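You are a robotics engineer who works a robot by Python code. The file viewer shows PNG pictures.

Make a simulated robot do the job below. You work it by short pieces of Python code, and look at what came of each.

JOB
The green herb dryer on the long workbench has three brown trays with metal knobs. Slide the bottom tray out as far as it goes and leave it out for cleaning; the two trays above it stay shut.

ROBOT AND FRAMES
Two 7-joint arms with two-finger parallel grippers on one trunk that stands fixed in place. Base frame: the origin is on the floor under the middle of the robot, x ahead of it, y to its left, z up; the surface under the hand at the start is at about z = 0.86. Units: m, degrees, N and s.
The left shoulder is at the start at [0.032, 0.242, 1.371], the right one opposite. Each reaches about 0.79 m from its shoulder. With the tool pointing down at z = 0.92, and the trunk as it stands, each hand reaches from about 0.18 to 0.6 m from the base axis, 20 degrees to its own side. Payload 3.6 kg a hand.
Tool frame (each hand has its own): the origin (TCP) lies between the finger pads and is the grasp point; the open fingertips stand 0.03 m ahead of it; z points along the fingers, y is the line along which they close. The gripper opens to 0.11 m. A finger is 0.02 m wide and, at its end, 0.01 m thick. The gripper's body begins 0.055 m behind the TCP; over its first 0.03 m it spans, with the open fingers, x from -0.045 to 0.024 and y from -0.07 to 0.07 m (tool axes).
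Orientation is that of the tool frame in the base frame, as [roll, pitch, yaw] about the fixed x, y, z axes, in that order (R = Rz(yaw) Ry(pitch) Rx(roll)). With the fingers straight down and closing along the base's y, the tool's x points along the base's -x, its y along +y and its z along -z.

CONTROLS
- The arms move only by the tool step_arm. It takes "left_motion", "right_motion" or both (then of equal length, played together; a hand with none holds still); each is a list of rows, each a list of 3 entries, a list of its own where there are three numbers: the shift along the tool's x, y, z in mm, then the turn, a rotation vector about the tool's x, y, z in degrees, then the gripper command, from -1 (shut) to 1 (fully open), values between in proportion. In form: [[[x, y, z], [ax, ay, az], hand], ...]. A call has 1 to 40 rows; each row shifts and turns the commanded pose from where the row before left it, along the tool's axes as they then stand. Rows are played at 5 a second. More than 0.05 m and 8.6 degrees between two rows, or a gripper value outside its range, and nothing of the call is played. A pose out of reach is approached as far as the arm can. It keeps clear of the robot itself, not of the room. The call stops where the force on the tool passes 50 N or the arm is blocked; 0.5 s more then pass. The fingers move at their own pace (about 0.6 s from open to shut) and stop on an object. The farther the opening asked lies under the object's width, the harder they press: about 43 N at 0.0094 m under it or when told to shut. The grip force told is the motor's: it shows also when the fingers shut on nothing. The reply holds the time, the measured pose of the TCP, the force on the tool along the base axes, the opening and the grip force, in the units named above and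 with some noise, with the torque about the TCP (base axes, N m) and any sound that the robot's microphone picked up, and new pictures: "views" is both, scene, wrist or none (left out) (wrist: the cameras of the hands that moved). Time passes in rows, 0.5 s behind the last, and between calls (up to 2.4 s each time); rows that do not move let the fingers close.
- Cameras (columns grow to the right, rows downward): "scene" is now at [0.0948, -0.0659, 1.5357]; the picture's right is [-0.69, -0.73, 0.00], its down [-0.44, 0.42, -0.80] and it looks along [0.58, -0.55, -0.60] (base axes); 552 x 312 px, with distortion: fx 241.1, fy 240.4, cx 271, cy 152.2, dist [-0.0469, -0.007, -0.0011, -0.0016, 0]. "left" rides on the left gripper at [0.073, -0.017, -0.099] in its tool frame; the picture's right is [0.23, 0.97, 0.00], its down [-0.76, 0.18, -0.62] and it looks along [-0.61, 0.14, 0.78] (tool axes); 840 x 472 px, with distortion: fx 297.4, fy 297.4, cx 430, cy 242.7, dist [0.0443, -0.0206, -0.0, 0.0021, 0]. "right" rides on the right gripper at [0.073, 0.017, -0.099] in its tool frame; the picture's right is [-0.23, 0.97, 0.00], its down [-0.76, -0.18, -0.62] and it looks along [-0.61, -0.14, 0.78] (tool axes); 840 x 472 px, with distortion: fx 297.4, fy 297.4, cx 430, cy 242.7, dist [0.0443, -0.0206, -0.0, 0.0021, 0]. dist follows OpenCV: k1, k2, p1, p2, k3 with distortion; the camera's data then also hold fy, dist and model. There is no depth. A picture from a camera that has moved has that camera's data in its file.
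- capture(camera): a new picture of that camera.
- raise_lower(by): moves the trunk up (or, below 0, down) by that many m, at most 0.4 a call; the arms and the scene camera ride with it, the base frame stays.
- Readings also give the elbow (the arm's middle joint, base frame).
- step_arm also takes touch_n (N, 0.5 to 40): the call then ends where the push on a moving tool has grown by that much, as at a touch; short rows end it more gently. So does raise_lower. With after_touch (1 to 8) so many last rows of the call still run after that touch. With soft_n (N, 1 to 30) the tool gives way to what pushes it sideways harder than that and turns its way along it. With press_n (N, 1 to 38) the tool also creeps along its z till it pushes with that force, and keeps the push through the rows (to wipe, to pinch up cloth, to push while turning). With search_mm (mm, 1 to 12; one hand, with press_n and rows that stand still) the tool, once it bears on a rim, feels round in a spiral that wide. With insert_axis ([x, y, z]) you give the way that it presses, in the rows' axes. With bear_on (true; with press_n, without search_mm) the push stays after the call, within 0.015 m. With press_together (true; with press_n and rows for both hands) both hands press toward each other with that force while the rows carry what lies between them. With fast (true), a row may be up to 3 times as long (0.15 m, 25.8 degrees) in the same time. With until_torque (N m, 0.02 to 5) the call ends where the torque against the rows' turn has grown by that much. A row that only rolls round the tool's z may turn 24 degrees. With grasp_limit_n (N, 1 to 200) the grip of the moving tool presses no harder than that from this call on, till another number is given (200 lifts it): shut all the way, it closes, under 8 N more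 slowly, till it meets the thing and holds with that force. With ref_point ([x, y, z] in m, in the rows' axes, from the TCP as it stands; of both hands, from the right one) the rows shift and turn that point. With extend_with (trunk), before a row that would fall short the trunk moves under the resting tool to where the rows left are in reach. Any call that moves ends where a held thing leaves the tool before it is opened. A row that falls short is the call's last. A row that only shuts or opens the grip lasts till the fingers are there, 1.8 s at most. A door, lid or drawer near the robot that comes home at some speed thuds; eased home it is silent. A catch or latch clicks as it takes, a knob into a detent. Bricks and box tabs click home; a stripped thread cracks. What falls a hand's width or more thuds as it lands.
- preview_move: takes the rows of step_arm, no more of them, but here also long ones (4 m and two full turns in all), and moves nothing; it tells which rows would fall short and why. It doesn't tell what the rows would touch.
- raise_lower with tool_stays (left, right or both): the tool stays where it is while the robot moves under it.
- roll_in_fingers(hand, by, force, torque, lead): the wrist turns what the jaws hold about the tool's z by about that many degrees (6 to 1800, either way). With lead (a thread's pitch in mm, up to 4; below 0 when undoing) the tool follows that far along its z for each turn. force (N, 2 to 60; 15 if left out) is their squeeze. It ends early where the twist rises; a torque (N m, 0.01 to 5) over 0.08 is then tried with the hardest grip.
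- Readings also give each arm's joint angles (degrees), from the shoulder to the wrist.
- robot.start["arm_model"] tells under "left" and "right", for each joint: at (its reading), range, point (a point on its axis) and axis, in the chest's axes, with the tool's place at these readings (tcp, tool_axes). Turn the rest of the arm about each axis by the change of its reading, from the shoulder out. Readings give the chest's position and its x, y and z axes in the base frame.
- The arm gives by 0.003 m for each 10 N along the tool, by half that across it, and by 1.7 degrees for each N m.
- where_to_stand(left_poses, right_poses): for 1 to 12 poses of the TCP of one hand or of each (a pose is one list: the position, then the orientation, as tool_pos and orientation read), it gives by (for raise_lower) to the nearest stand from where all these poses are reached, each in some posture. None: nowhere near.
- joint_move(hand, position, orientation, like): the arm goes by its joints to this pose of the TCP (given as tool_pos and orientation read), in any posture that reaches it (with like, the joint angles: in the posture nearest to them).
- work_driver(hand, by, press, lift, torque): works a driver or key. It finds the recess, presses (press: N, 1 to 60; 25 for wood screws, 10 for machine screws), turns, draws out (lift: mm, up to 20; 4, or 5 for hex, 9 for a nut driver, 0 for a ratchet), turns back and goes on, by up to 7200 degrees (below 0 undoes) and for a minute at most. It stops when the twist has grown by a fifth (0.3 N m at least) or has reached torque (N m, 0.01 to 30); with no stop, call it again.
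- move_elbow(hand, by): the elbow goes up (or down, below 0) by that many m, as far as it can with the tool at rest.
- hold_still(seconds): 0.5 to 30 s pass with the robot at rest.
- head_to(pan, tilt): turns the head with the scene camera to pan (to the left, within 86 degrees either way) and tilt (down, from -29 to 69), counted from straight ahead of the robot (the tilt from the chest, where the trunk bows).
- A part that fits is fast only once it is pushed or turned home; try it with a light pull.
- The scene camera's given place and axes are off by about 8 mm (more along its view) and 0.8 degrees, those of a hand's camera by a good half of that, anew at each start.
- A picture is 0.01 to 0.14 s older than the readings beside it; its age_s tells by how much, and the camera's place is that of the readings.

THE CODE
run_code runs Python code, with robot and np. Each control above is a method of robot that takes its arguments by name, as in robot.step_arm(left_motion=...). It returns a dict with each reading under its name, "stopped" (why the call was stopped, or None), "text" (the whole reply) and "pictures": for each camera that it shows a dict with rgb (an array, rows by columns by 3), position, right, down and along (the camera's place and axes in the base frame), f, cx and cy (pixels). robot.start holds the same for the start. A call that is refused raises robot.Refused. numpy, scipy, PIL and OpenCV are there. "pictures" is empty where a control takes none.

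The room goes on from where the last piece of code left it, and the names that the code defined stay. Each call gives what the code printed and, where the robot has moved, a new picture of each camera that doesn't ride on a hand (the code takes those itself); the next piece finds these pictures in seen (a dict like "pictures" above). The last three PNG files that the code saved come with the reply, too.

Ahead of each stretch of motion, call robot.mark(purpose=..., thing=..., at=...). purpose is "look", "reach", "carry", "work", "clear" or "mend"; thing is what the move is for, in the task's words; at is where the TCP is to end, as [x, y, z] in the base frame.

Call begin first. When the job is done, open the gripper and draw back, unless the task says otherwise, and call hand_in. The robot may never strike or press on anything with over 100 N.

Request:
begin()

```text
The code runs in /workdir/runs/start0.
clock: 0.0
left_tool_pos: [0.5094, -0.001, 1.2059]
left_orientation: [180.0, 0.0, -179.9]
left_wrist_force: [0.2, -0.4, -0.2]
left_wrist_torque: [-0.01, 0.04, -0.01]
left_opening: 0.1098
left_grip_force: 0.1
left_joint angles: [89.6, 4.0, -80.9, 65.5, 125.2, -120.1, 101.9]
left_elbow: [0.3469, 0.2374, 1.3631]
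right_tool_pos: [0.1447, -0.5789, 1.1001]
right_orientation: [-180.0, 0.0, 180.0]
right_wrist_force: [0.8, 0.0, 0.1]
right_wrist_torque: [-0.02, 0.0, 0.02]
right_opening: 0.11
right_grip_force: 0.1
right_joint angles: [26.0, 124.9, -76.6, 116.7, 118.8, -42.8, -1.3]
right_elbow: [-0.026, -0.5147, 1.5153]
trunk travel left (down, up): [-0.485, 0.278]
chest position: [0.012, -0.0001, 1.3722]
chest axes: [[0.9995, 0.0, -0.033], [0.0, 1.0, 0.0002], [0.033, -0.0002, 0.9995]]
head pan, tilt: [-43.5, 37.1]
at 0 s; pictures: scene
```

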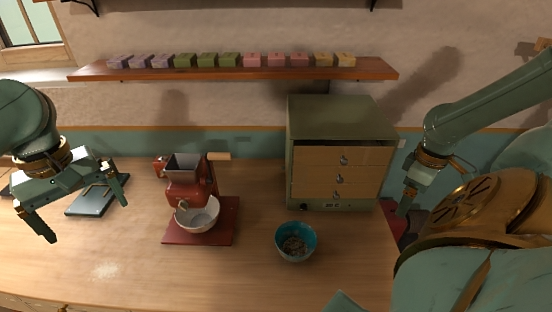

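```python
from PIL import Image
import cv2, json
print(robot.start.keys())
print(robot.start['text'])
print(robot.start['arm_model'])
P={}
for c in ['scene','left','right']:
    r=robot.capture(camera=c)
    p=r['pictures'][c]; P[c]=p
    print(c,{k:v for k,v in p.items() if k!='rgb'})
Image.fromarray(P['scene']['rgb']).resize((1656,936),Image.LANCZOS).save('s.png')
Image.fromarray(P['left']['rgb']).save('l.png')
Image.fromarray(P['right']['rgb']).save('r.png')
```

```text
dict_keys(['stopped', 'text', 'clock', 'left_tool_pos', 'left_orientation', 'left_wrist_force', 'left_wrist_torque', 'left_opening', 'left_grip_force', 'left_joint angles', 'left_elbow', 'right_tool_pos', 'right_orientation', 'right_wrist_force', 'right_wrist_torque', 'right_opening', 'right_grip_force', 'right_joint angles', 'right_elbow', 'trunk travel left (down, up)', 'chest position', 'chest axes', 'head pan, tilt', 'pictures', 'arm_model'])
clock: 0.0
left_tool_pos: [0.5094, -0.001, 1.2059]
left_orientation: [180.0, 0.0, -179.9]
left_wrist_force: [0.2, -0.4, -0.2]
left_wrist_torque: [-0.01, 0.04, -0.01]
left_opening: 0.1098
left_grip_force: 0.1
left_joint angles: [89.6, 4.0, -80.9, 65.5, 125.2, -120.1, 101.9]
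left_elbow: [0.3469, 0.2374, 1.3631]
right_tool_pos: [0.1447, -0.5789, 1.1001]
right_orientation: [-180.0, 0.0, 180.0]
right_wrist_force: [0.8, 0.0, 0.1]
right_wrist_torque: [-0.02, 0.0, 0.02]
right_opening: 0.11
right_grip_force: 0.1
right_joint angles: [26.0, 124.9, -76.6, 116.7, 118.8, -42.8, -1.3]
right_elbow: [-0.026, -0.5147, 1.5153]
trunk travel left (down, up): [-0.485, 0.278]
chest position: [0.012, -0.0001, 1.3722]
chest axes: [[0.9995, 0.0, -0.033], [0.0, 1.0, 0.0002], [0.033, -0.0002, 0.9995]]
head pan, tilt: [-43.5, 37.1]
{'left': {'at': [89.63, 4.05, -80.88, 65.53, 125.15, -120.07, 101.94], 'range': [[-66.0, 170.0], [-23.0, 147.0], [-147.0, 147.0], [2.0, 144.0], [-164.0, 164.0], [-164.0, 164.0], [-172.0, 172.0]], 'point': [[0.0196, 0.174, 0.0002], [0.0196, 0.2421, 0.0002], [0.1129, 0.2487, -0.0004], [0.3328, 0.2353, 0.0029], [0.4025, 0.1692, 0.0138], [0.496, -0.0006, 0.0415], [0.4978, -0.0006, -0.0134]], 'axis': [[0.0, -1.0, 0.0002], [0.0062, 0.0002, 1.0], [-0.9975, -0.0706, 0.0062], [0.0051, -0.1583, -0.9874], [-0.4775, 0.8672, -0.1415], [-0.8634, 0.1784, 0.4719], [-0.033, 0.0001, 0.9995]], 'slides': [False, False, False, False, False, False, False], 'tcp': [0.5022, -0.0006, -0.1484], 'tool_axes': [[-0.9995, -0.001, -0.033], [-0.001, 1.0, -0.0001], [0.033, -0.0001, -0.9995]]}, 'right': {'at': [25.95, 124.93, -76.56, 116.73, 118.79, -42.77, -1.33], 'range': [[-66.0, 170.0], [-23.0, 147.0], [-147.0, 147.0], [2.0, 144.0], [-164.0, 164.0], [-164.0, 164.0], [-172.0, 172.0]], 'point': [[0.0196, -0.1733, 0.0003], [0.0196, -0.2414, 0.0003], [-0.0039, -0.3181, 0.0485], [-0.0424, -0.5134, 0.1431], [0.0147, -0.5539, 0.0764], [0.1344, -0.5792, -0.0765], [0.1362, -0.5792, -0.1315]], 'axis': [[0.0, -1.0, 0.0002], [-0.899, -0.0001, -0.4379], [-0.2508, -0.8197, 0.515], [0.791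, 0.1332, 0.5971], [0.6112, -0.1289, -0.7809], [-0.0036, -0.8658, -0.5004], [0.033, -0.0002, -0.9995]], 'slides': [False, False, False, False, False, False, False], 'tcp': [0.1407, -0.5792, -0.2664], 'tool_axes': [[-0.9995, 0.0, -0.033], [0.0, 1.0, -0.0002], [0.033, -0.0002, -0.9995]]}}
scene {'position': array([ 0.0948, -0.0659,  1.5357]), 'right': array([-0.6878, -0.7259,  0.    ]), 'down': array([-0.4381,  0.4151, -0.7974]), 'along': array([ 0.5788, -0.5484, -0.6035]), 'f': 241.1, 'cx': 271.0, 'cy': 152.2, 'fy': 240.4, 'dist': array([-0.0469, -0.007 , -0.0011, -0.0016,  0.    ]), 'model': 'radial', 'age_s': 0.037}
left {'position': array([ 0.4374, -0.0175,  1.3056]), 'right': array([-2.286e-01,  9.735e-01, -3.000e-04]), 'down': array([0.7609, 0.1789, 0.6236]), 'along': array([ 0.6072,  0.1423, -0.7817]), 'f': 297.4, 'cx': 430.0, 'cy': 242.7, 'fy': 297.4, 'dist': array([ 0.0443, -0.0206, -0.    ,  0.0021,  0.    ]), 'model': 'radial', 'age_s': 0.042}
right {'position': array([ 0.0711, -0.5616,  1.1993]), 'right': array([ 0.2269,  0.9739, -0.0014]), 'down': array([ 0.7615, -0.1766,  0.6237]), 'along': array([ 0.6071, -0.1426, -0.7817]), 'f': 297.4, 'cx': 430.0, 'cy': 242.7, 'fy': 297.4, 'dist': array([ 0.0443, -0.0206, -0.    ,  0.0021,  0.    ]), 'model': 'radial', 'age_s': 0.03}
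at 0 s; pictures: s.png, l.png, r.png
```

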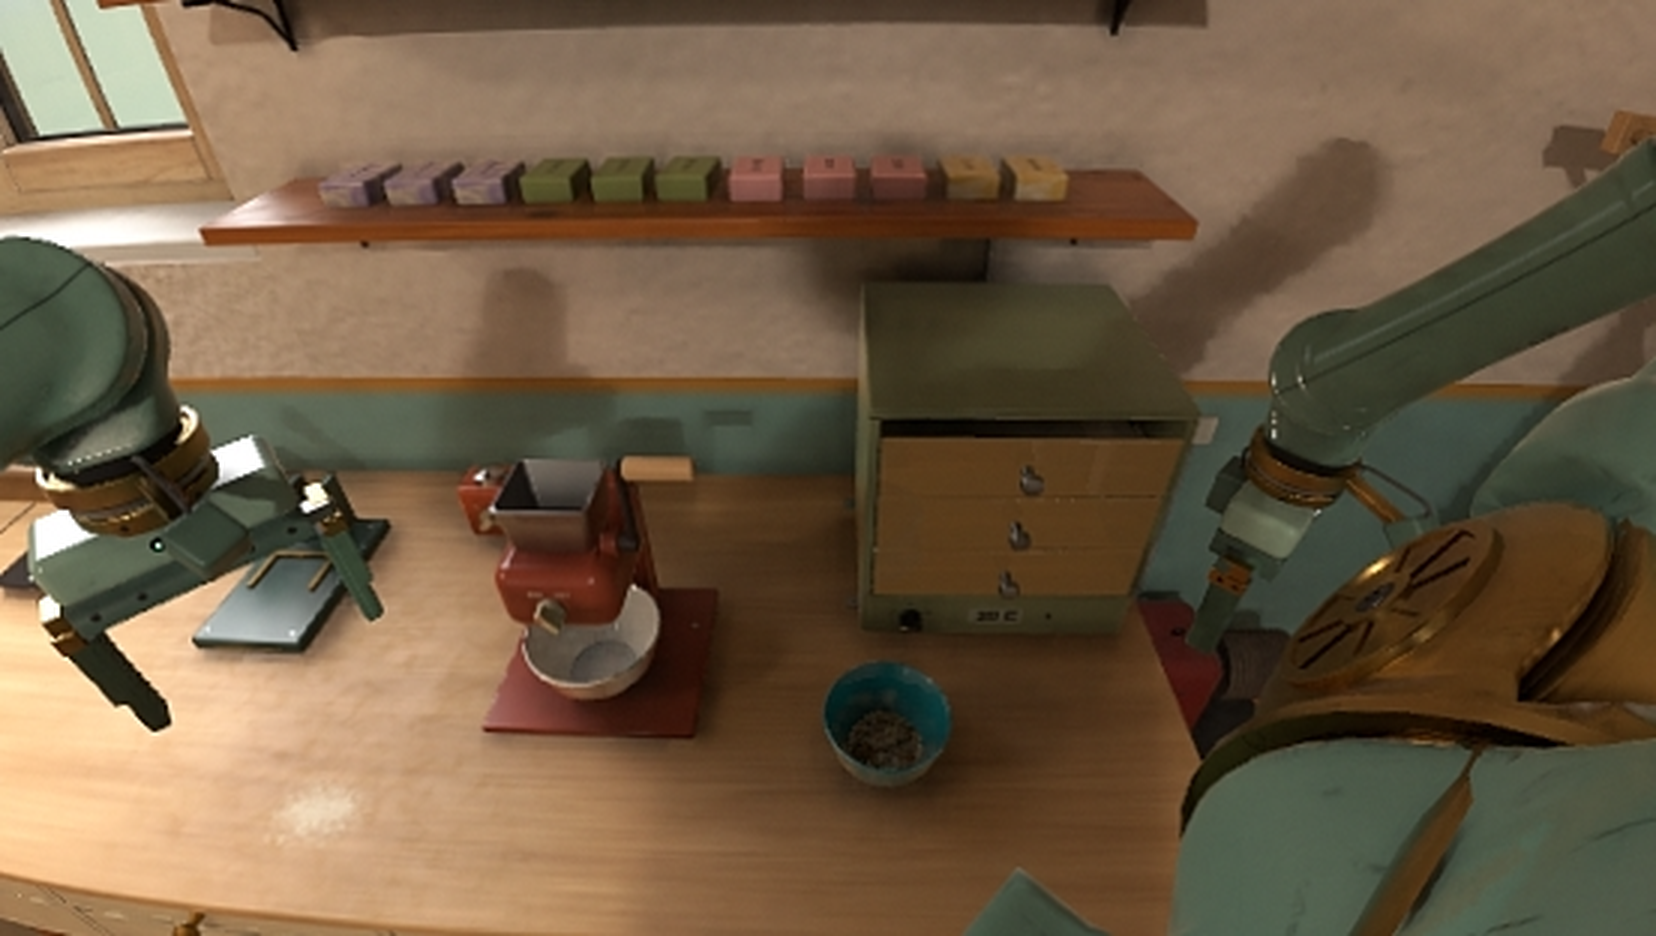

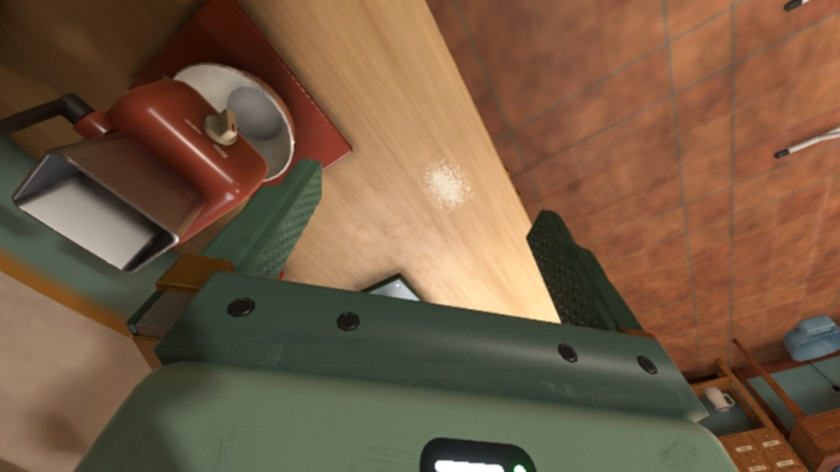

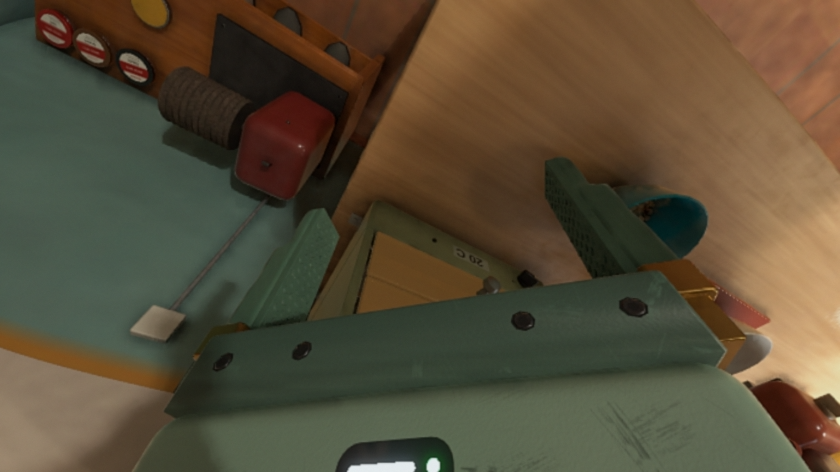

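```python
from scipy.spatial.transform import Rotation as Rot
def K(p): return np.array([[p['f'],0,p['cx']],[0,p.get('fy',p['f']),p['cy']],[0,0,1.]])
def ray(p,u,v):
    x=cv2.undistortPoints(np.array([[[u,v]]],float),K(p),np.array(p['dist'],float))[0,0]
    d=p['right']*x[0]+p['down']*x[1]+p['along']
    return np.array(p['position']),d/np.linalg.norm(d)
def onz(p,u,v,z):
    o,d=ray(p,u,v); return o+d*(z-o[2])/d[2]
def proj(p,X):
    X=np.atleast_2d(X)-p['position']
    c=np.stack([X@p['right'],X@p['down'],X@p['along']],1)
    return cv2.projectPoints(c,np.zeros(3),np.zeros(3),K(p),np.array(p['dist'],float))[0][:,0]
def tri(*obs):
    A=np.zeros((3,3));b=np.zeros(3);rs=[ray(*o) for o in obs]
    for o,d in rs:
        M=np.eye(3)-np.outer(d,d);A+=M;b+=M@o
    X=np.linalg.solve(A,b)
    return X,[float(np.linalg.norm(np.cross(X-o,d))) for o,d in rs]
def crop(p,x0,y0,x1,y1,s,name,gain=1.0):
    im=np.clip(p['rgb'][y0:y1,x0:x1].astype(float)*gain,0,255).astype(np.uint8)
    im=cv2.resize(im,None,fx=s,fy=s,interpolation=cv2.INTER_CUBIC)
    st=10 if s>=6 else 20
    for x in range((x0//st+1)*st,x1,st):
        X=int((x-x0+.5)*s); cv2.line(im,(X,0),(X,8),(255,255,0),1); cv2.putText(im,str(x),(X-12,20),0,.38,(255,255,0),1)
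    for y in range((y0//st+1)*st,y1,st):
        Y=int((y-y0+.5)*s); cv2.line(im,(0,Y),(8,Y),(255,255,0),1); cv2.putText(im,str(y),(10,Y+4),0,.38,(255,255,0),1)
    Image.fromarray(im).save(name)
def avg(c,n=6):
    ps=[robot.capture(camera=c)['pictures'][c] for i in range(n)]
    p=dict(ps[-1]); p['rgb']=np.mean([q['rgb'] for q in ps],0).round().astype(np.uint8); return p
S0=avg('scene');R0=avg('right')
crop(S0,265,85,415,270,7,'s.png',1.5)
crop(R0,320,150,730,330,4,'r.png',1.5)
```

```text
at 0 s; pictures: s.png, r.png
```

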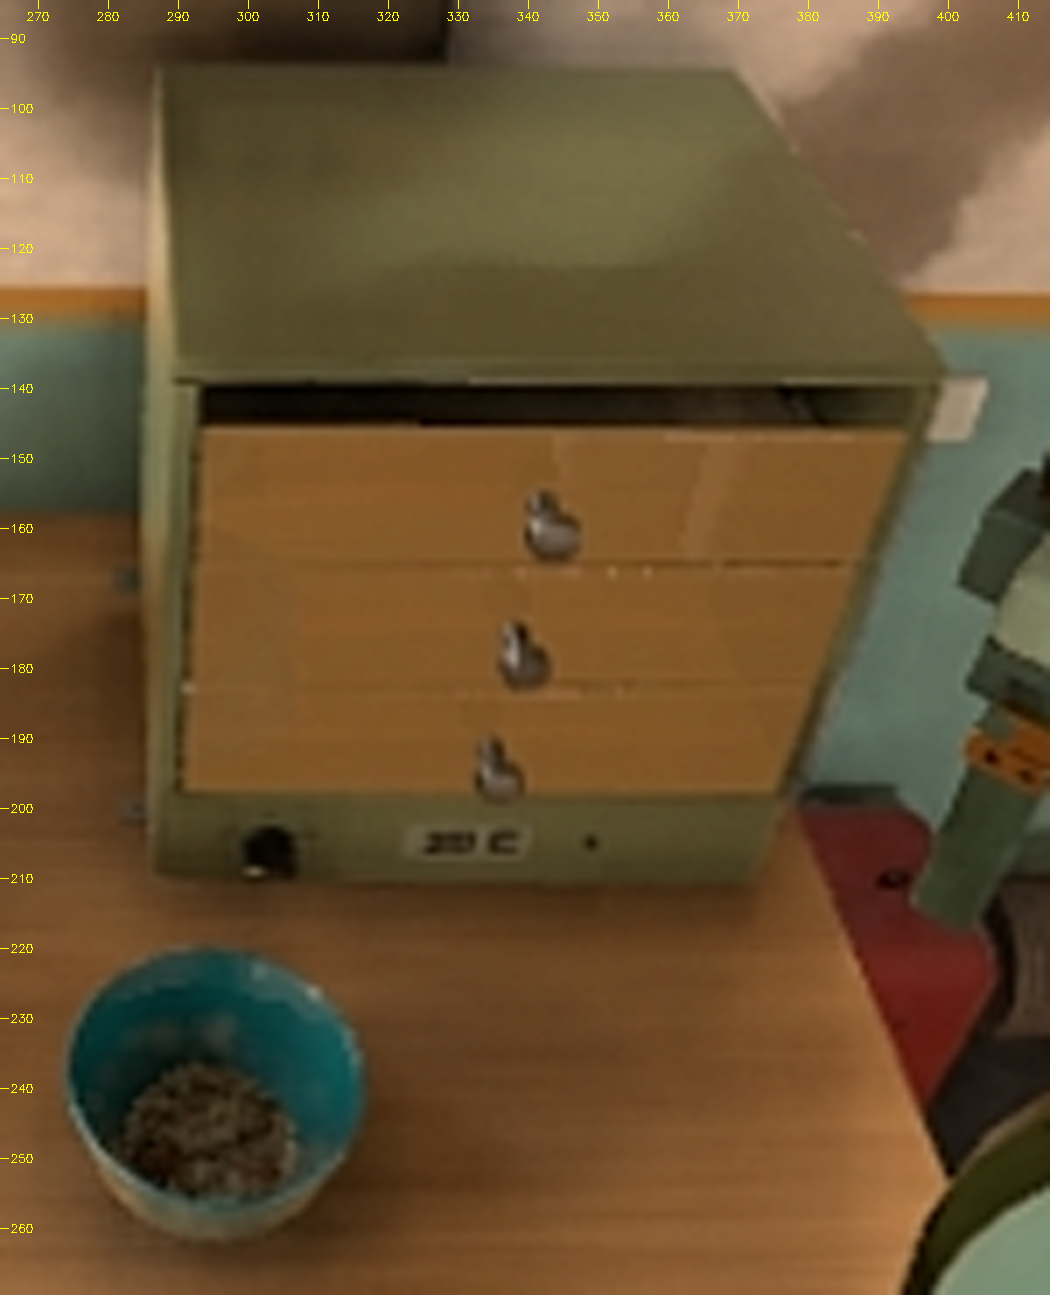

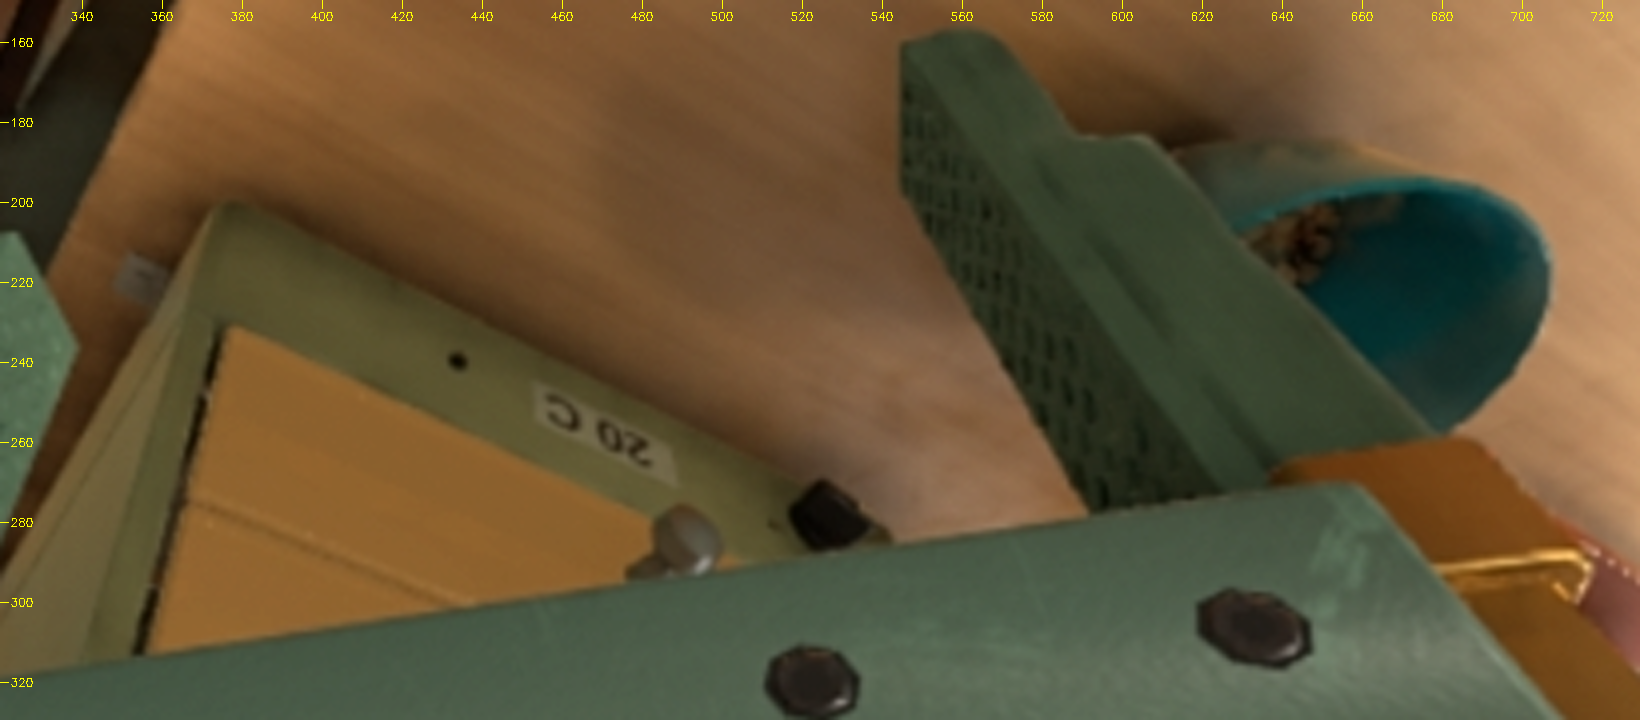

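```python
np.set_printoptions(precision=4,suppress=True)
pairs={'knob':((336,195.8),(491.5,284.5)),'dot':((349,205),(434,239.5)),'trayBR':((375.6,197.8),(377,231)),'cornerBR':((371.5,210.8),(375,199)),'dial':((303,206.5),(526,278)),'tray2BR':((381,183.5),(367,274)),'disp':((331.5,205),(470,257.5))}
for k,(a,b) in pairs.items():
    print(k,*tri((S0,*a),(R0,*b)))
for z in [.86]:
    print('BL',onz(S0,287,209.5,z),'BR',onz(S0,371.5,210.8,z),onz(R0,375,199,z),onz(R0,520,270,z))
for z in [.91,.92,.93]:
    a,b=onz(S0,291,197.8,z),onz(S0,375.6,197.8,z);print(z,a,b,np.degrees(np.arctan2(*(a-b)[1::-1])))
    a,b=onz(R0,482,279.5,z),onz(R0,377,231,z);print(z,a,b,np.degrees(np.arctan2(*(a-b)[1::-1])))
for z in [1.1,1.12,1.14]:
    print(z,[onz(S0,*q,z) for q in [(289.5,139),(400,139.5),(369.5,94.5),(287.5,94)]])
# bowl rim
def circ(Q):
    Q=np.array(Q)[:,:2];s=np.linalg.lstsq(np.c_[2*Q,np.ones(len(Q))],(Q**2).sum(1),rcond=None)[0];return s[:2],np.sqrt(s[2]+s[:2]@s[:2])
for z in [.90,.91,.92,.93,.94,.95]:
    print(z,circ([onz(S0,*q,z) for q in [(295,220),(274.2,237),(316.5,239),(296,257.3),(280,250),(310,226),(280,225.5)]]),circ([onz(R0,*q,z) for q in [(630,205),(650,196.5),(675,193.5),(697,201),(707,218),(700,240),(683,256)]]))
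```

```text
knob [ 0.3194 -0.5541  0.9813] [0.00719358615830457, 0.007193586158304555]
dot [ 0.2933 -0.6103  0.917 ] [0.005833184055067651, 0.005833184055067708]
trayBR [ 0.2352 -0.6564  0.9624] [0.0059253663520104265, 0.0059253663520102825]
cornerBR [ 0.2358 -0.6688  0.8905] [0.004132077358755775, 0.004132077358755652]
dial [ 0.3991 -0.5021  0.906 ] [0.007094764351366834, 0.007094764351366619]
tray2BR [ 0.2369 -0.6581  1.0222] [0.0066185930656485, 0.0066185930656486765]
disp [ 0.3357 -0.572   0.9127] [0.005625604311544359, 0.005625604311544389]
BL [ 0.459  -0.4891  0.86  ] BR [ 0.2463 -0.7011  0.86  ] [ 0.2474 -0.6769  0.86  ] [ 0.4196 -0.4988  0.86  ]
0.91 [ 0.4579 -0.5049  0.91  ] [ 0.2534 -0.7172  0.91  ] 46.076911755016404
0.91 [ 0.375  -0.5594  0.91  ] [ 0.2638 -0.6726  0.91  ] 45.48470084897692
0.92 [ 0.452  -0.4979  0.92  ] [ 0.2509 -0.7067  0.92  ] 46.076911755016404
0.92 [ 0.3645 -0.5595  0.92  ] [ 0.2571 -0.6687  0.92  ] 45.484700848976914
0.93 [ 0.4462 -0.4909  0.93  ] [ 0.2484 -0.6963  0.93  ] 46.07691175501641
0.93 [ 0.354  -0.5596  0.93  ] [ 0.2504 -0.6649  0.93  ] 45.48470084897693
1.1 [array([ 0.523 , -0.5539,  1.1   ]), array([ 0.2717, -0.816 ,  1.1   ]), array([ 0.5204, -1.075 ,  1.1   ]), array([ 0.7727, -0.8088,  1.1   ])]
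1.12 [array([ 0.5033, -0.5315,  1.12  ]), array([ 0.2636, -0.7816,  1.12  ]), array([ 0.5008, -1.0287,  1.12  ]), array([ 0.7415, -0.7747,  1.12  ])]
1.14 [array([ 0.4837, -0.5091,  1.14  ]), array([ 0.2555, -0.7471,  1.14  ]), array([ 0.4813, -0.9823,  1.14  ]), array([ 0.7104, -0.7406,  1.14  ])]
0.9 (array([ 0.3464, -0.4053]), np.float64(0.06312251241104629)) (array([ 0.36  , -0.3529]), np.float64(0.06520898827516222))
0.91 (array([ 0.3424, -0.4   ]), np.float64(0.062129551699843674)) (array([ 0.3504, -0.3599]), np.float64(0.06303027166055888))
0.92 (array([ 0.3385, -0.3947]), np.float64(0.06113659098864354)) (array([ 0.3407, -0.3668]), np.float64(0.06085155504595152))
0.93 (array([ 0.3345, -0.3893]), np.float64(0.06014363027744369)) (array([ 0.3311, -0.3738]), np.float64(0.058672838431344874))
0.94 (array([ 0.3306, -0.384 ]), np.float64(0.059150669566241335)) (array([ 0.3214, -0.3808]), np.float64(0.056494121816736076))
0.95 (array([ 0.3266, -0.3786]), np.float64(0.05815770885504159)) (array([ 0.3118, -0.3878]), np.float64(0.054315405202134334))
at 0 s; pictures: none, as the robot has not moved
```

```python
from scipy.spatial.transform import Slerp
ang=np.radians(45.8);U=np.array([np.cos(ang),np.sin(ang),0]);N=np.array([-np.sin(ang),np.cos(ang),0]);Z=np.array([0,0,1.])
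def toolR(pitch,yaw=0,flip=False):
    p=np.radians(pitch);z=-N*np.cos(p)-Z*np.sin(p);y=U*(-1 if flip else 1);x=np.cross(y,z)
    return Rot.from_euler('z',yaw,degrees=True)*Rot.from_matrix(np.c_[x,y,z])
def pose(r,h='right'): return np.array(r[h+'_tool_pos']),Rot.from_euler('xyz',r[h+'_orientation'],degrees=True)
def rows_from(p,R,seq):
    out=[]
    for q,Q,g in seq:
        out.append([(R.inv().apply(q-p)*1000).tolist(),(R.inv()*Q).as_rotvec(degrees=True).tolist(),float(g)]);p,R=q,Q
    return out
def seg(p,R,q,Q,g0,g1,n,ease=True):
    sl=Slerp([0,1],Rot.concatenate([R,Q]));o=[]
    for i in range(1,n+1):
        t=i/n
        if ease: t=.4*t+.6*(.5-.5*np.cos(np.pi*t))
        t=min(t,1);o.append((p+(q-p)*t,sl(t),g0+(g1-g0)*t))
    return o
knob=np.array([.319,-.555,.978])
p0,Rr0=pose(robot.start)
for pit in [20,30,35]:
    Q=toolR(pit);pre=knob-Q.apply([0,0,.09])
    s=seg(p0,Rr0,pre,Q,1,0,13)+seg(pre,Q,knob,Q,0,0,3)+seg(knob,Q,knob+N*.3,Q,0,0,12,False)
    r=robot.preview_move(right_motion=rows_from(p0,Rr0,s));print(pit,Q.as_euler('xyz',degrees=True),r['text'])
    print(robot.where_to_stand(right_poses=[list(x)+list(Q.as_euler('xyz',degrees=True)) for x in [pre,knob,knob+N*.15,knob+N*.25,knob+N*.3]])['text'])
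```

```text
20 [180.   70.  135.8] every row is in reach
by: 0.0
30 [180.   60.  135.8] every row is in reach
by: 0.0
35 [180.   55.  135.8] every row is in reach
by: 0.0
at 0 s; pictures: scene
```

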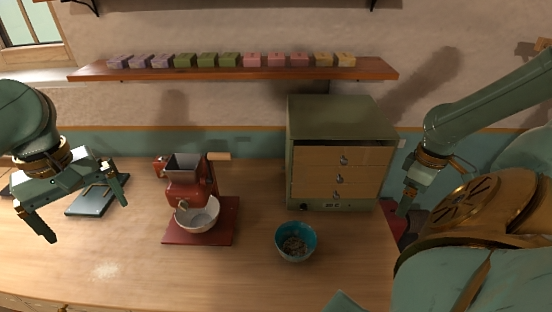

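```python
Q=toolR(30);pre=knob-Q.apply([0,0,.09])
robot.mark(purpose='reach',thing='knob of the bottom tray',at=pre.tolist())
r=robot.step_arm(right_motion=rows_from(p0,Rr0,seg(p0,Rr0,pre,Q,1,0,13)),views='none')
print(r['text'])
R1=avg('right');S1=avg('scene')
Image.fromarray(R1['rgb']).resize((1680,944),Image.LANCZOS).save('r.png')
crop(S1,245,85,445,300,6,'s.png',1.4)
print(proj(R1,knob))
```

```text
clock: 3.2
left_tool_pos: [0.5093, -0.0009, 1.2061]
left_orientation: [180.0, 0.0, -179.9]
left_wrist_force: [-0.3, 0.6, -0.1]
left_wrist_torque: [0.01, 0.03, 0.03]
left_opening: 0.1098
left_grip_force: 0.0
left_joint angles: [89.7, 4.0, -80.9, 65.5, 125.2, -120.1, 101.9]
left_elbow: [0.3469, 0.2374, 1.3631]
right_tool_pos: [0.2622, -0.501, 1.0229]
right_orientation: [179.6, 60.2, 135.3]
right_wrist_force: [0.3, 0.7, -0.6]
right_wrist_torque: [0.03, 0.01, -0.02]
right_opening: 0.0539
right_grip_force: 0.1
right_joint angles: [72.6, 87.0, -138.1, 128.7, 9.3, -99.5, 169.6]
right_elbow: [0.0585, -0.552, 1.3379]
right joints allow a turn about the tool's z of: [0.0, -340.0]
trunk travel left (down, up): [-0.485, 0.278]
chest position: [0.0117, -0.0001, 1.3722]
chest axes: [[0.9995, 0.0, -0.0328], [0.0, 1.0, 0.0002], [0.0328, -0.0002, 0.9995]]
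head pan, tilt: [-43.5, 37.1]
[[431.1104 152.7285]]
at 3 s; pictures: scene, r.png, s.png
```

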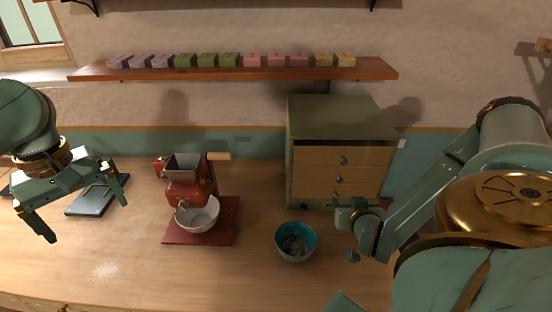

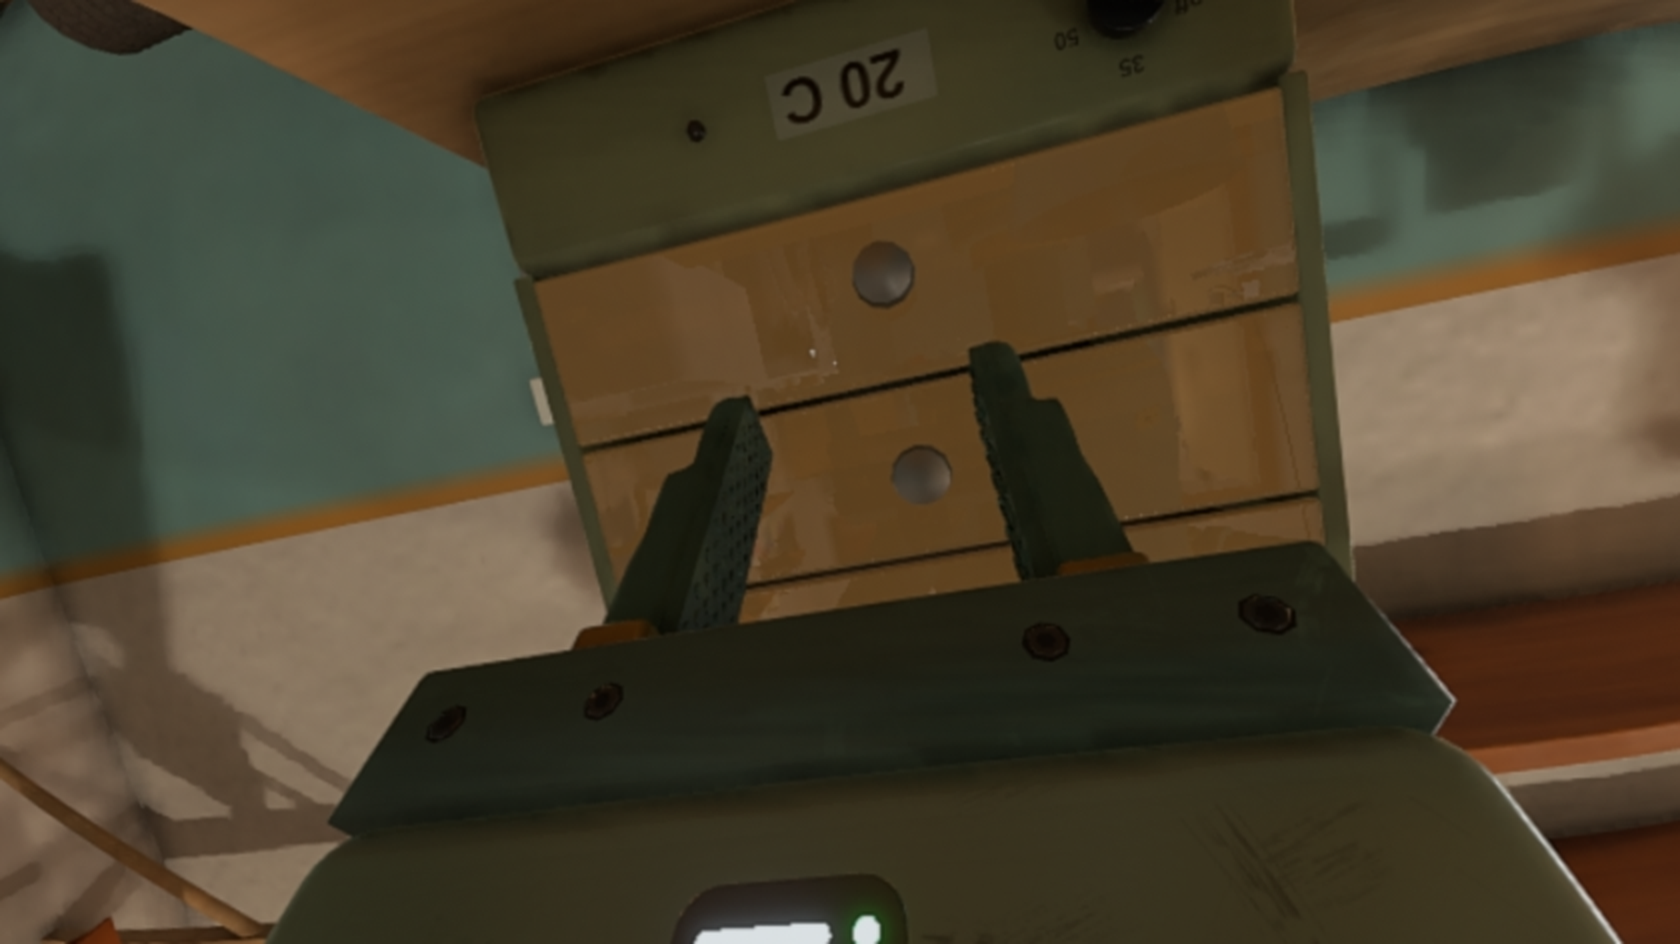

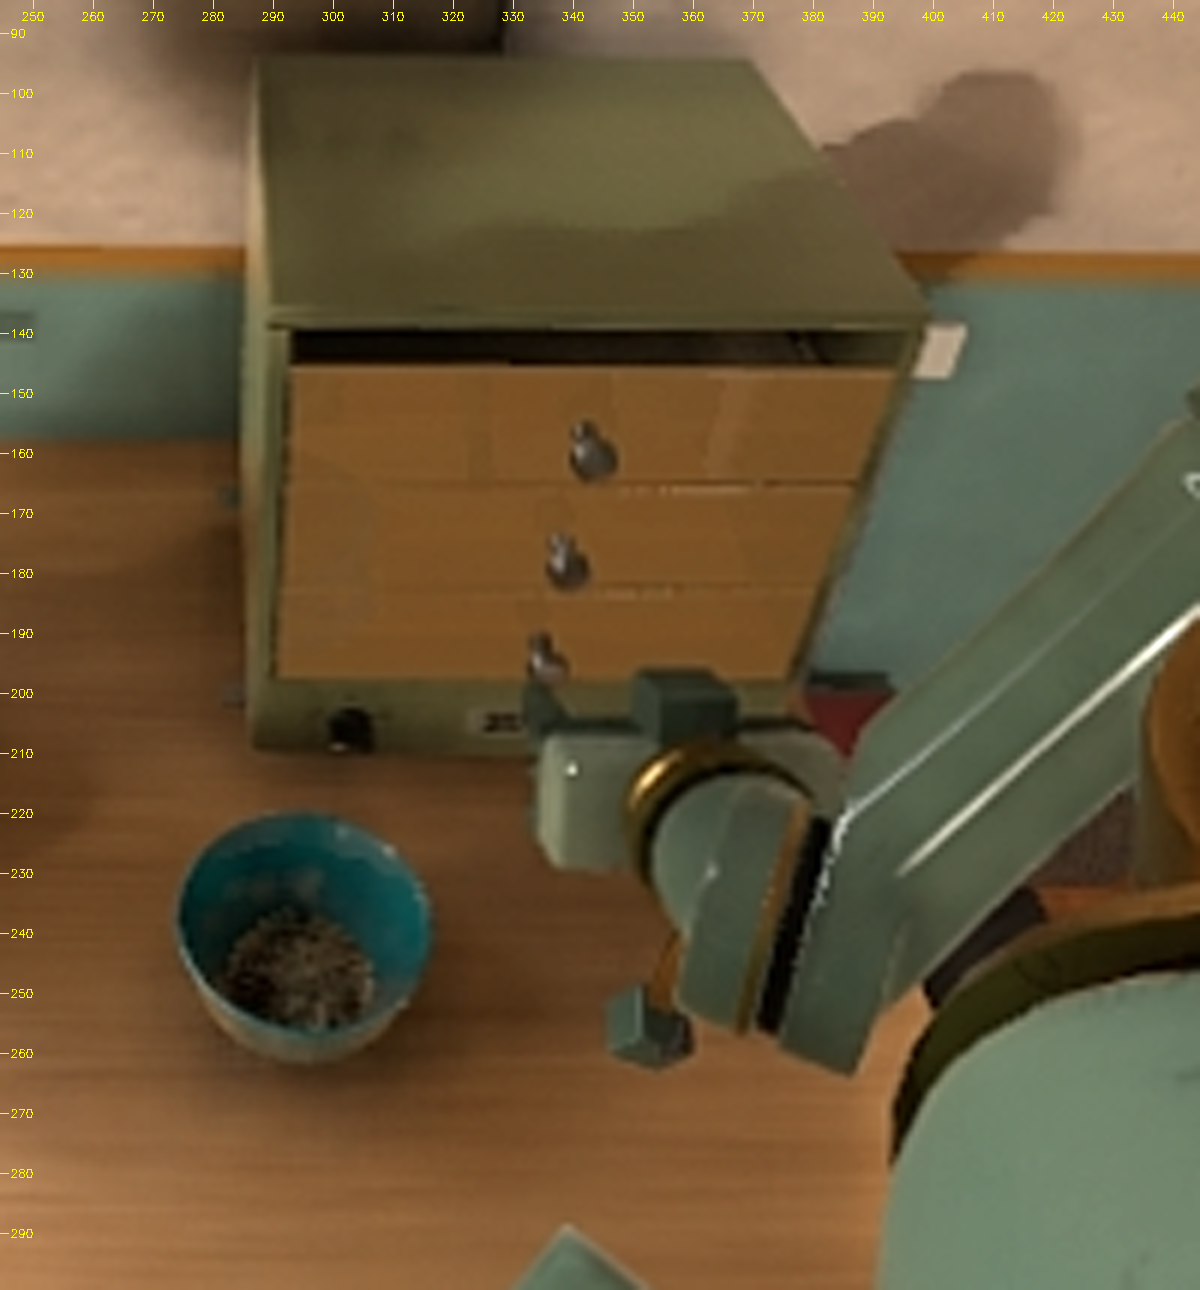

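```python
from scipy.optimize import least_squares
L0=P['left']
views={'S':(S0,0),'R0':(R0,1),'R1':(R1,1),'L':(L0,2)}
obs={'knob':{'S':(336,195.8),'R0':(491.5,284.5),'R1':(441.5,136.7)},
'knob2':{'S':(339.5,179.3),'R1':(460.3,237)},
'dot':{'S':(349,205),'R0':(434,239.5),'R1':(347.7,65.3)},
'trayBR':{'S':(375.6,197.8),'R0':(377,231),'R1':(267.3,140.8)},
'gap1R':{'S':(381,183.3),'R0':(367,274),'R1':(291,224.3)},
'trayBL':{'S':(291,197.7),'R1':(640,43.7)},
'gap1L':{'S':(291.7,182.3),'R1':(648.7,148.5)},
'gap2L':{'S':(292.5,164.5),'R1':(658,247)},
'cornerBR':{'S':(371.5,210.8),'R0':(375,199.5),'R1':(238,49)},
'd1':{'R0':(453,245),'R1':(382.5,37.7)},'d2':{'R0':(453.5,254.5),'R1':(389,70)},'d3':{'R0':(489,270.5),'R1':(468,48)},
'disp':{'S':(331.5,205),'R0':(470,257.7),'R1':(425,42.5)},
'flour':{'S':(105.5,270.5),'L':(447,184)},
'redFL':{'S':(160.8,242.5),'L':(352,149)},
'redFR':{'S':(231.3,244.5),'R0':(769,320)},
}
names=list(obs)
def adj(p,e):
    q=dict(p);M=np.c_[p['right'],p['down'],p['along']];q['position']=p['position']+M@e[:3];M=M@Rot.from_rotvec(e[3:]).as_matrix();q['right'],q['down'],q['along']=M.T;return q
rimS=[(295,220),(274.2,237),(316.5,239),(296,257.3),(280,250),(310,226),(280,225.5)];rimR=[(630,205),(650,196.5),(675,193.5),(697,201),(707,218),(700,240),(683,256)]
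sig=np.array([[.006,.006,.01]+[.012]*3,[.004]*3+[.007]*3,[.004]*3+[.007]*3])
def res(x):
    E=x[:18].reshape(3,6);B=x[18:22];X=dict(zip(names,x[22:].reshape(-1,3)))
    V={k:adj(p,E[i]) for k,(p,i) in views.items()};o=list((E/sig).ravel())
    for n in names:
        for k,uv in obs[n].items(): o+=list((proj(V[k],X[n])[0]-uv)/(1.5 if n in('flour','redFR','redFL','cornerBR') else .6))
    for k,rr in (('S',rimS),('R0',rimR)):
        for q in rr:o.append((np.linalg.norm(onz(V[k],*q,B[2])[:2]-B[:2])-B[3])/.002)
    o+=[(X['trayBL'][2]-X['trayBR'][2])/.0005,(X['gap1L'][2]-X['gap1R'][2])/.0005]
    for a,b in [('knob','knob2'),('trayBL','gap1L'),('trayBL','gap2L'),('trayBR','gap1R')]:o+=list((X[a]-X[b])[:2]/.001)
    o+=[(X['flour'][2]-X['cornerBR'][2])/.003,(X['redFL'][2]-X['redFR'][2])/.001]
    return np.array(o)
x0=np.r_[np.zeros(18),[.33,-.38,.93,.06],np.ravel([tri(*[(views[k][0],*uv) for k,uv in obs[n].items()])[0] for n in names])]
sol=least_squares(res,x0,x_scale=.01);x=sol.x;sd=np.sqrt(np.diag(np.linalg.inv(sol.jac.T@sol.jac)))
E=x[:18].reshape(3,6);X=dict(zip(names,x[22:].reshape(-1,3)));print(sol.cost,E,'bowl',x[18:22],sd[18:25])
d=X['trayBL']-X['trayBR'];print(np.degrees(np.arctan2(d[1],d[0])),np.linalg.norm(d))
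for n in names:print(n,X[n],(X[n]-X['trayBR'])@np.c_[U,N,Z])
print('bowl',(x[18:21]-X['trayBR'])@np.c_[U,N,Z])
print(tri((R0,*obs['knob']['R0']),(R1,*obs['knob']['R1'])))
crop(R0,465,265,515,305,16,'r.png',2)
crop(S0,325,148,355,203,16,'s.png',2)
```

```text
61.57027111520433 [[-0.0046  0.0022 -0.0017 -0.0047 -0.0026  0.0208]
 [-0.0001  0.0002 -0.0048 -0.0036 -0.0093 -0.0015]
 [-0.0026 -0.0026 -0.0041  0.0002 -0.0027  0.0031]] bowl [ 0.3359 -0.3753  0.9278  0.0605] [0.0021 0.003  0.0039 0.0009 0.0014 0.003  0.0034]
44.442271543700166 0.2764499871109633
knob [ 0.3273 -0.5537  0.9677] [0.1375 0.0214 0.0319]
knob2 [ 0.3276 -0.5544  1.0375] [0.1372 0.0206 0.1017]
dot [ 0.3031 -0.6144  0.8974] [ 0.0771 -0.0037 -0.0384]
trayBR [ 0.2468 -0.6671  0.9358] [0. 0. 0.]
gap1R [ 0.2468 -0.6666  1.0039] [0.0004 0.0003 0.0681]
trayBL [ 0.4441 -0.4736  0.9354] [ 0.2764 -0.0066 -0.0004]
gap1L [ 0.4442 -0.474   1.004 ] [ 0.2761 -0.0069  0.0682]
gap2L [ 0.4443 -0.4743  1.0755] [ 0.276  -0.0072  0.1398]
cornerBR [ 0.2473 -0.6812  0.8613] [-0.0097 -0.0101 -0.0745]
d1 [ 0.3249 -0.5933  0.8861] [ 0.1074 -0.0046 -0.0497]
d2 [ 0.3244 -0.5933  0.9081] [ 0.1071 -0.0042 -0.0277]
d3 [ 0.365  -0.551   0.9086] [ 0.1657 -0.0038 -0.0272]
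disp [ 0.3464 -0.5734  0.8962] [ 0.1367 -0.0061 -0.0396]
flour [0.6555 0.0604 0.8625] [ 0.8065  0.2142 -0.0732]
redFL [ 0.5814 -0.082   0.9647] [0.6528 0.1681 0.0289]
redFR [ 0.4553 -0.2329  0.9651] [0.4567 0.1532 0.0293]
bowl [ 0.2714  0.1396 -0.008 ]
(array([ 0.325 , -0.5501,  0.9688]), [0.0011454868585359073, 0.0011454868585359028])
at 3 s; pictures: r.png, s.png
```

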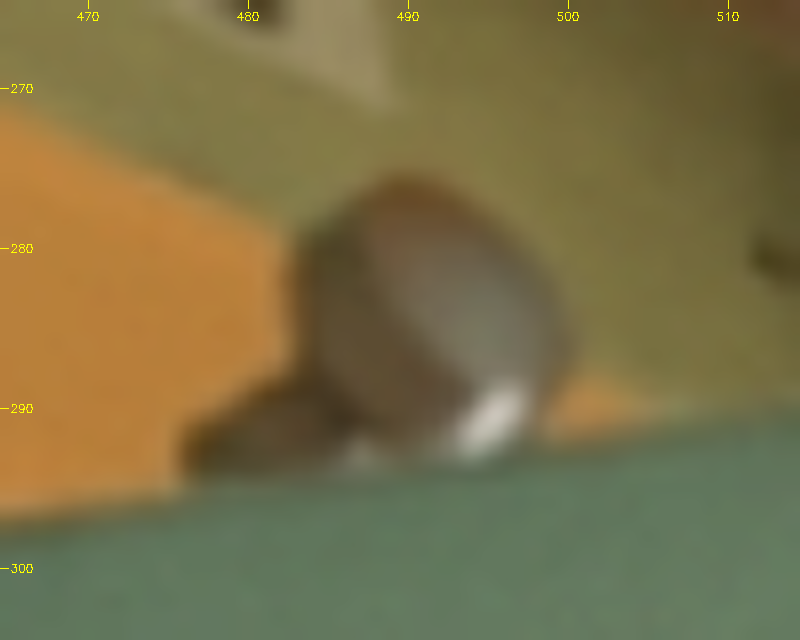

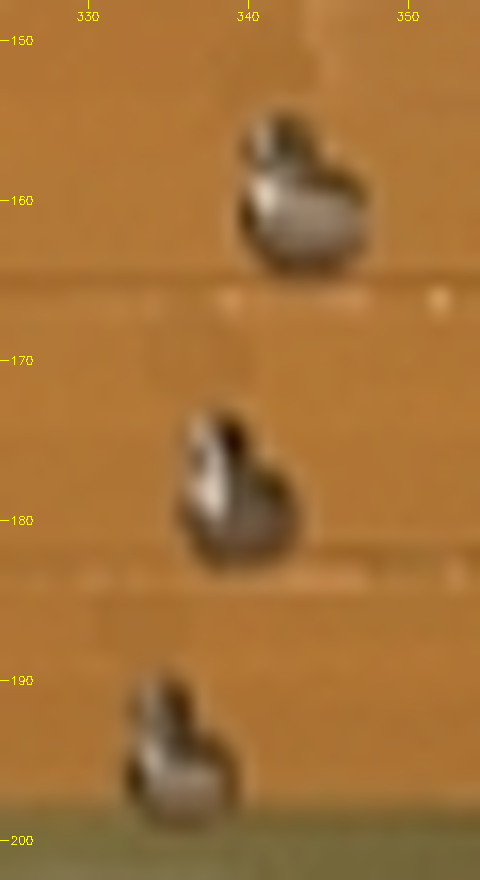

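```python
obs.pop('redFR');obs['redFL']['R0']=(769,320);names=list(obs)
def res(x):
    E=x[:18].reshape(3,6);B=x[18:22];X=dict(zip(names,x[22:].reshape(-1,3)))
    V={k:adj(p,E[i]) for k,(p,i) in views.items()};o=list((E/sig).ravel())
    for n in names:
        for k,uv in obs[n].items(): o+=list((proj(V[k],X[n])[0]-uv)/(1.5 if n in('flour','redFL','cornerBR') else .6))
    for k,rr in (('S',rimS),('R0',rimR)):
        for q in rr:o.append((np.linalg.norm(onz(V[k],*q,B[2])[:2]-B[:2])-B[3])/.002)
    o+=[(X['trayBL'][2]-X['trayBR'][2])/.0005,(X['gap1L'][2]-X['gap1R'][2])/.0005]
    for a,b in [('knob','knob2'),('trayBL','gap1L'),('trayBL','gap2L'),('trayBR','gap1R')]:o+=list((X[a]-X[b])[:2]/.001)
    o+=[(X['flour'][2]-X['cornerBR'][2])/.003]
    return np.array(o)
x0=np.r_[np.zeros(18),[.33,-.38,.93,.06],np.ravel([tri(*[(views[k][0],*uv) for k,uv in obs[n].items()])[0] for n in names])]
sol=least_squares(res,x0,x_scale=.01);x=sol.x;sd=np.sqrt(np.diag(np.linalg.inv(sol.jac.T@sol.jac)))
E=x[:18].reshape(3,6);X=dict(zip(names,x[22:].reshape(-1,3)));print(sol.cost,E,'bowl',x[18:22],sd[18:25])
d=X['trayBL']-X['trayBR'];ang=np.arctan2(d[1],d[0]);print(np.degrees(ang),np.linalg.norm(d))
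U=np.array([np.cos(ang),np.sin(ang),0]);N=np.array([-np.sin(ang),np.cos(ang),0])
for n in names:print(n,X[n],(X[n]-X['trayBR'])@np.c_[U,N,Z])
print('bowl',(x[18:21]-X['trayBR'])@np.c_[U,N,Z])
p1,Rr1=pose(r)
im=cv2.resize(np.clip(R1['rgb']*1.8,0,255).astype(np.uint8),None,fx=4,fy=4,interpolation=cv2.INTER_CUBIC)
for V,col in((R1,(255,0,0)),(adj(R1,E[1]),(0,255,255))):
    for sy in(-1,1):
        for sx in(-1,1):
            for zz in (.03,0):
                u=proj(V,p1+Rr1.apply([sx*.01,sy*.027,zz]))[0];cv2.circle(im,tuple(((u+.5)*4).astype(int).tolist()),4,col,-1)
Image.fromarray(im[400:1400,1100:2400]).save('r.png')
print('knob diam',31/297.4*(X['knob']-R1['position'])@R1['along'])
```

```text
9.915580232321743 [[ 0.0017  0.0068  0.0064 -0.0051 -0.0101  0.0065]
 [ 0.0002  0.0021 -0.0045 -0.0027 -0.004  -0.0008]
 [-0.0005 -0.0007 -0.0008  0.0012 -0.0007 -0.0002]] bowl [ 0.3312 -0.3747  0.9341  0.0586] [0.0022 0.003  0.0039 0.0009 0.0013 0.003  0.0034]
45.23860691321143 0.27277200834642873
knob [ 0.327  -0.5519  0.9701] [0.136  0.023  0.0315]
knob2 [ 0.3272 -0.5524  1.0393] [0.1357 0.0224 0.1006]
dot [ 0.3033 -0.612   0.9004] [ 0.0765 -0.0025 -0.0382]
trayBR [ 0.2476 -0.6646  0.9387] [0. 0. 0.]
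gap1R [ 0.2477 -0.6643  1.006 ] [0.0003 0.0001 0.0673]
trayBL [ 0.4397 -0.4709  0.9386] [ 0.2728 -0.     -0.0001]
gap1L [ 0.4396 -0.4713  1.006 ] [ 0.2725 -0.0002  0.0674]
gap2L [ 0.4398 -0.4716  1.0763] [ 0.2724 -0.0006  0.1376]
cornerBR [ 0.2484 -0.6788  0.8642] [-0.0095 -0.0106 -0.0745]
d1 [ 0.3248 -0.591   0.8892] [ 0.1067 -0.003  -0.0494]
d2 [ 0.3244 -0.591   0.911 ] [ 0.1063 -0.0027 -0.0277]
d3 [ 0.3646 -0.549   0.9114] [ 0.1645 -0.0017 -0.0273]
disp [ 0.346  -0.5711  0.8992] [ 0.1357 -0.004  -0.0394]
flour [0.6527 0.0611 0.8641] [ 0.8006  0.2234 -0.0746]
redFL [ 0.6258 -0.0936  0.873 ] [ 0.6717  0.1335 -0.0657]
bowl [ 0.2648  0.1448 -0.0046]
knob diam 0.02045079001116708
at 3 s; pictures: r.png
```

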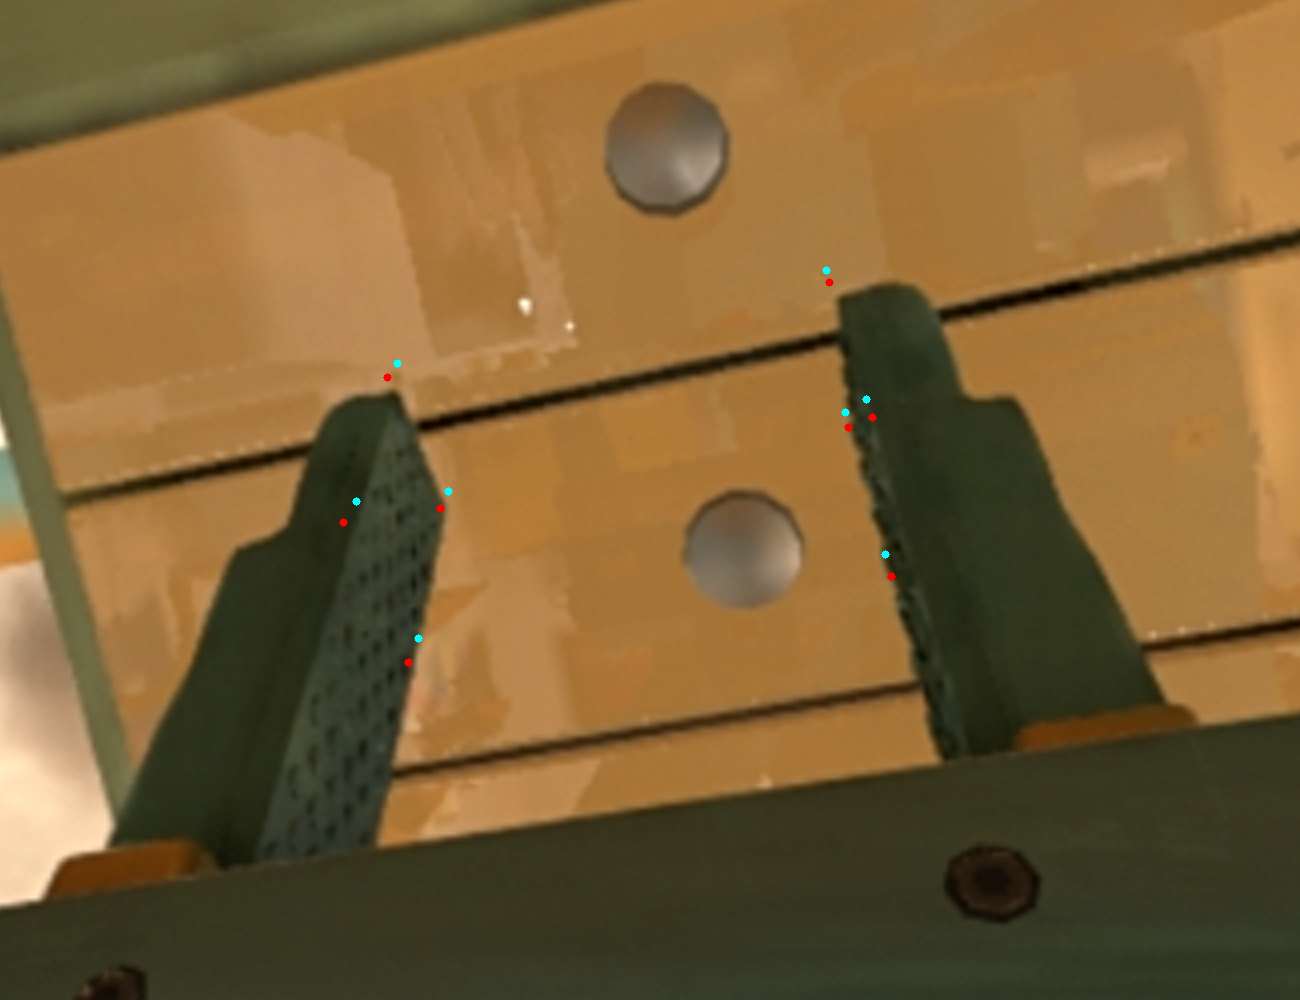

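```python
knob=np.array([.3263,-.5513,.9697]);Q=toolR(30);gp=knob-Q.apply([0,0,.016])
s=seg(p1,Rr1,gp,Q,0,-.15,6)
pv=robot.preview_move(right_motion=rows_from(p1,Rr1,s+seg(gp,Q,gp+N*.3,Q,0,0,12,False)))['text'];print(pv)
if 'every row is in reach' in pv:
    robot.mark(purpose='reach',thing='knob of the bottom tray',at=gp.tolist())
    r=robot.step_arm(right_motion=rows_from(p1,Rr1,s),views='none')
    print(gp,r['text'])
    R2=avg('right',4)
    Image.fromarray(np.clip(R2['rgb']*1.6,0,255).astype(np.uint8)).resize((1680,944),Image.LANCZOS).save('r.png')
    print(proj(R2,knob))
```

```text
every row is in reach
[ 0.3165 -0.5415  0.9777] clock: 5.0
left_tool_pos: [0.5096, -0.0007, 1.2061]
left_orientation: [180.0, 0.0, -179.9]
left_wrist_force: [0.2, 0.1, -0.3]
left_wrist_torque: [0.0, -0.02, 0.0]
left_opening: 0.1098
left_grip_force: 0.0
left_joint angles: [89.8, 4.1, -80.9, 65.5, 125.3, -120.2, 102.0]
left_elbow: [0.3462, 0.2365, 1.3618]
right_tool_pos: [0.3168, -0.5412, 0.9779]
right_orientation: [-179.4, 59.7, 136.3]
right_wrist_force: [-0.8, 0.5, 0.3]
right_wrist_torque: [0.0, -0.04, 0.01]
right_opening: 0.0478
right_grip_force: 0.0
right_joint angles: [57.9, 80.0, -119.5, 111.3, 8.1, -85.0, 164.9]
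right_elbow: [0.0889, -0.5439, 1.3151]
right joints allow a turn about the tool's z of: [10.0, -340.0]
trunk travel left (down, up): [-0.485, 0.278]
chest position: [0.0124, -0.0003, 1.3705]
chest axes: [[0.9994, 0.0, -0.0334], [0.0, 1.0, 0.0002], [0.0334, -0.0002, 0.9994]]
head pan, tilt: [-43.5, 37.1]
[[428.8689 213.5933]]
at 5 s; pictures: scene, r.png
```

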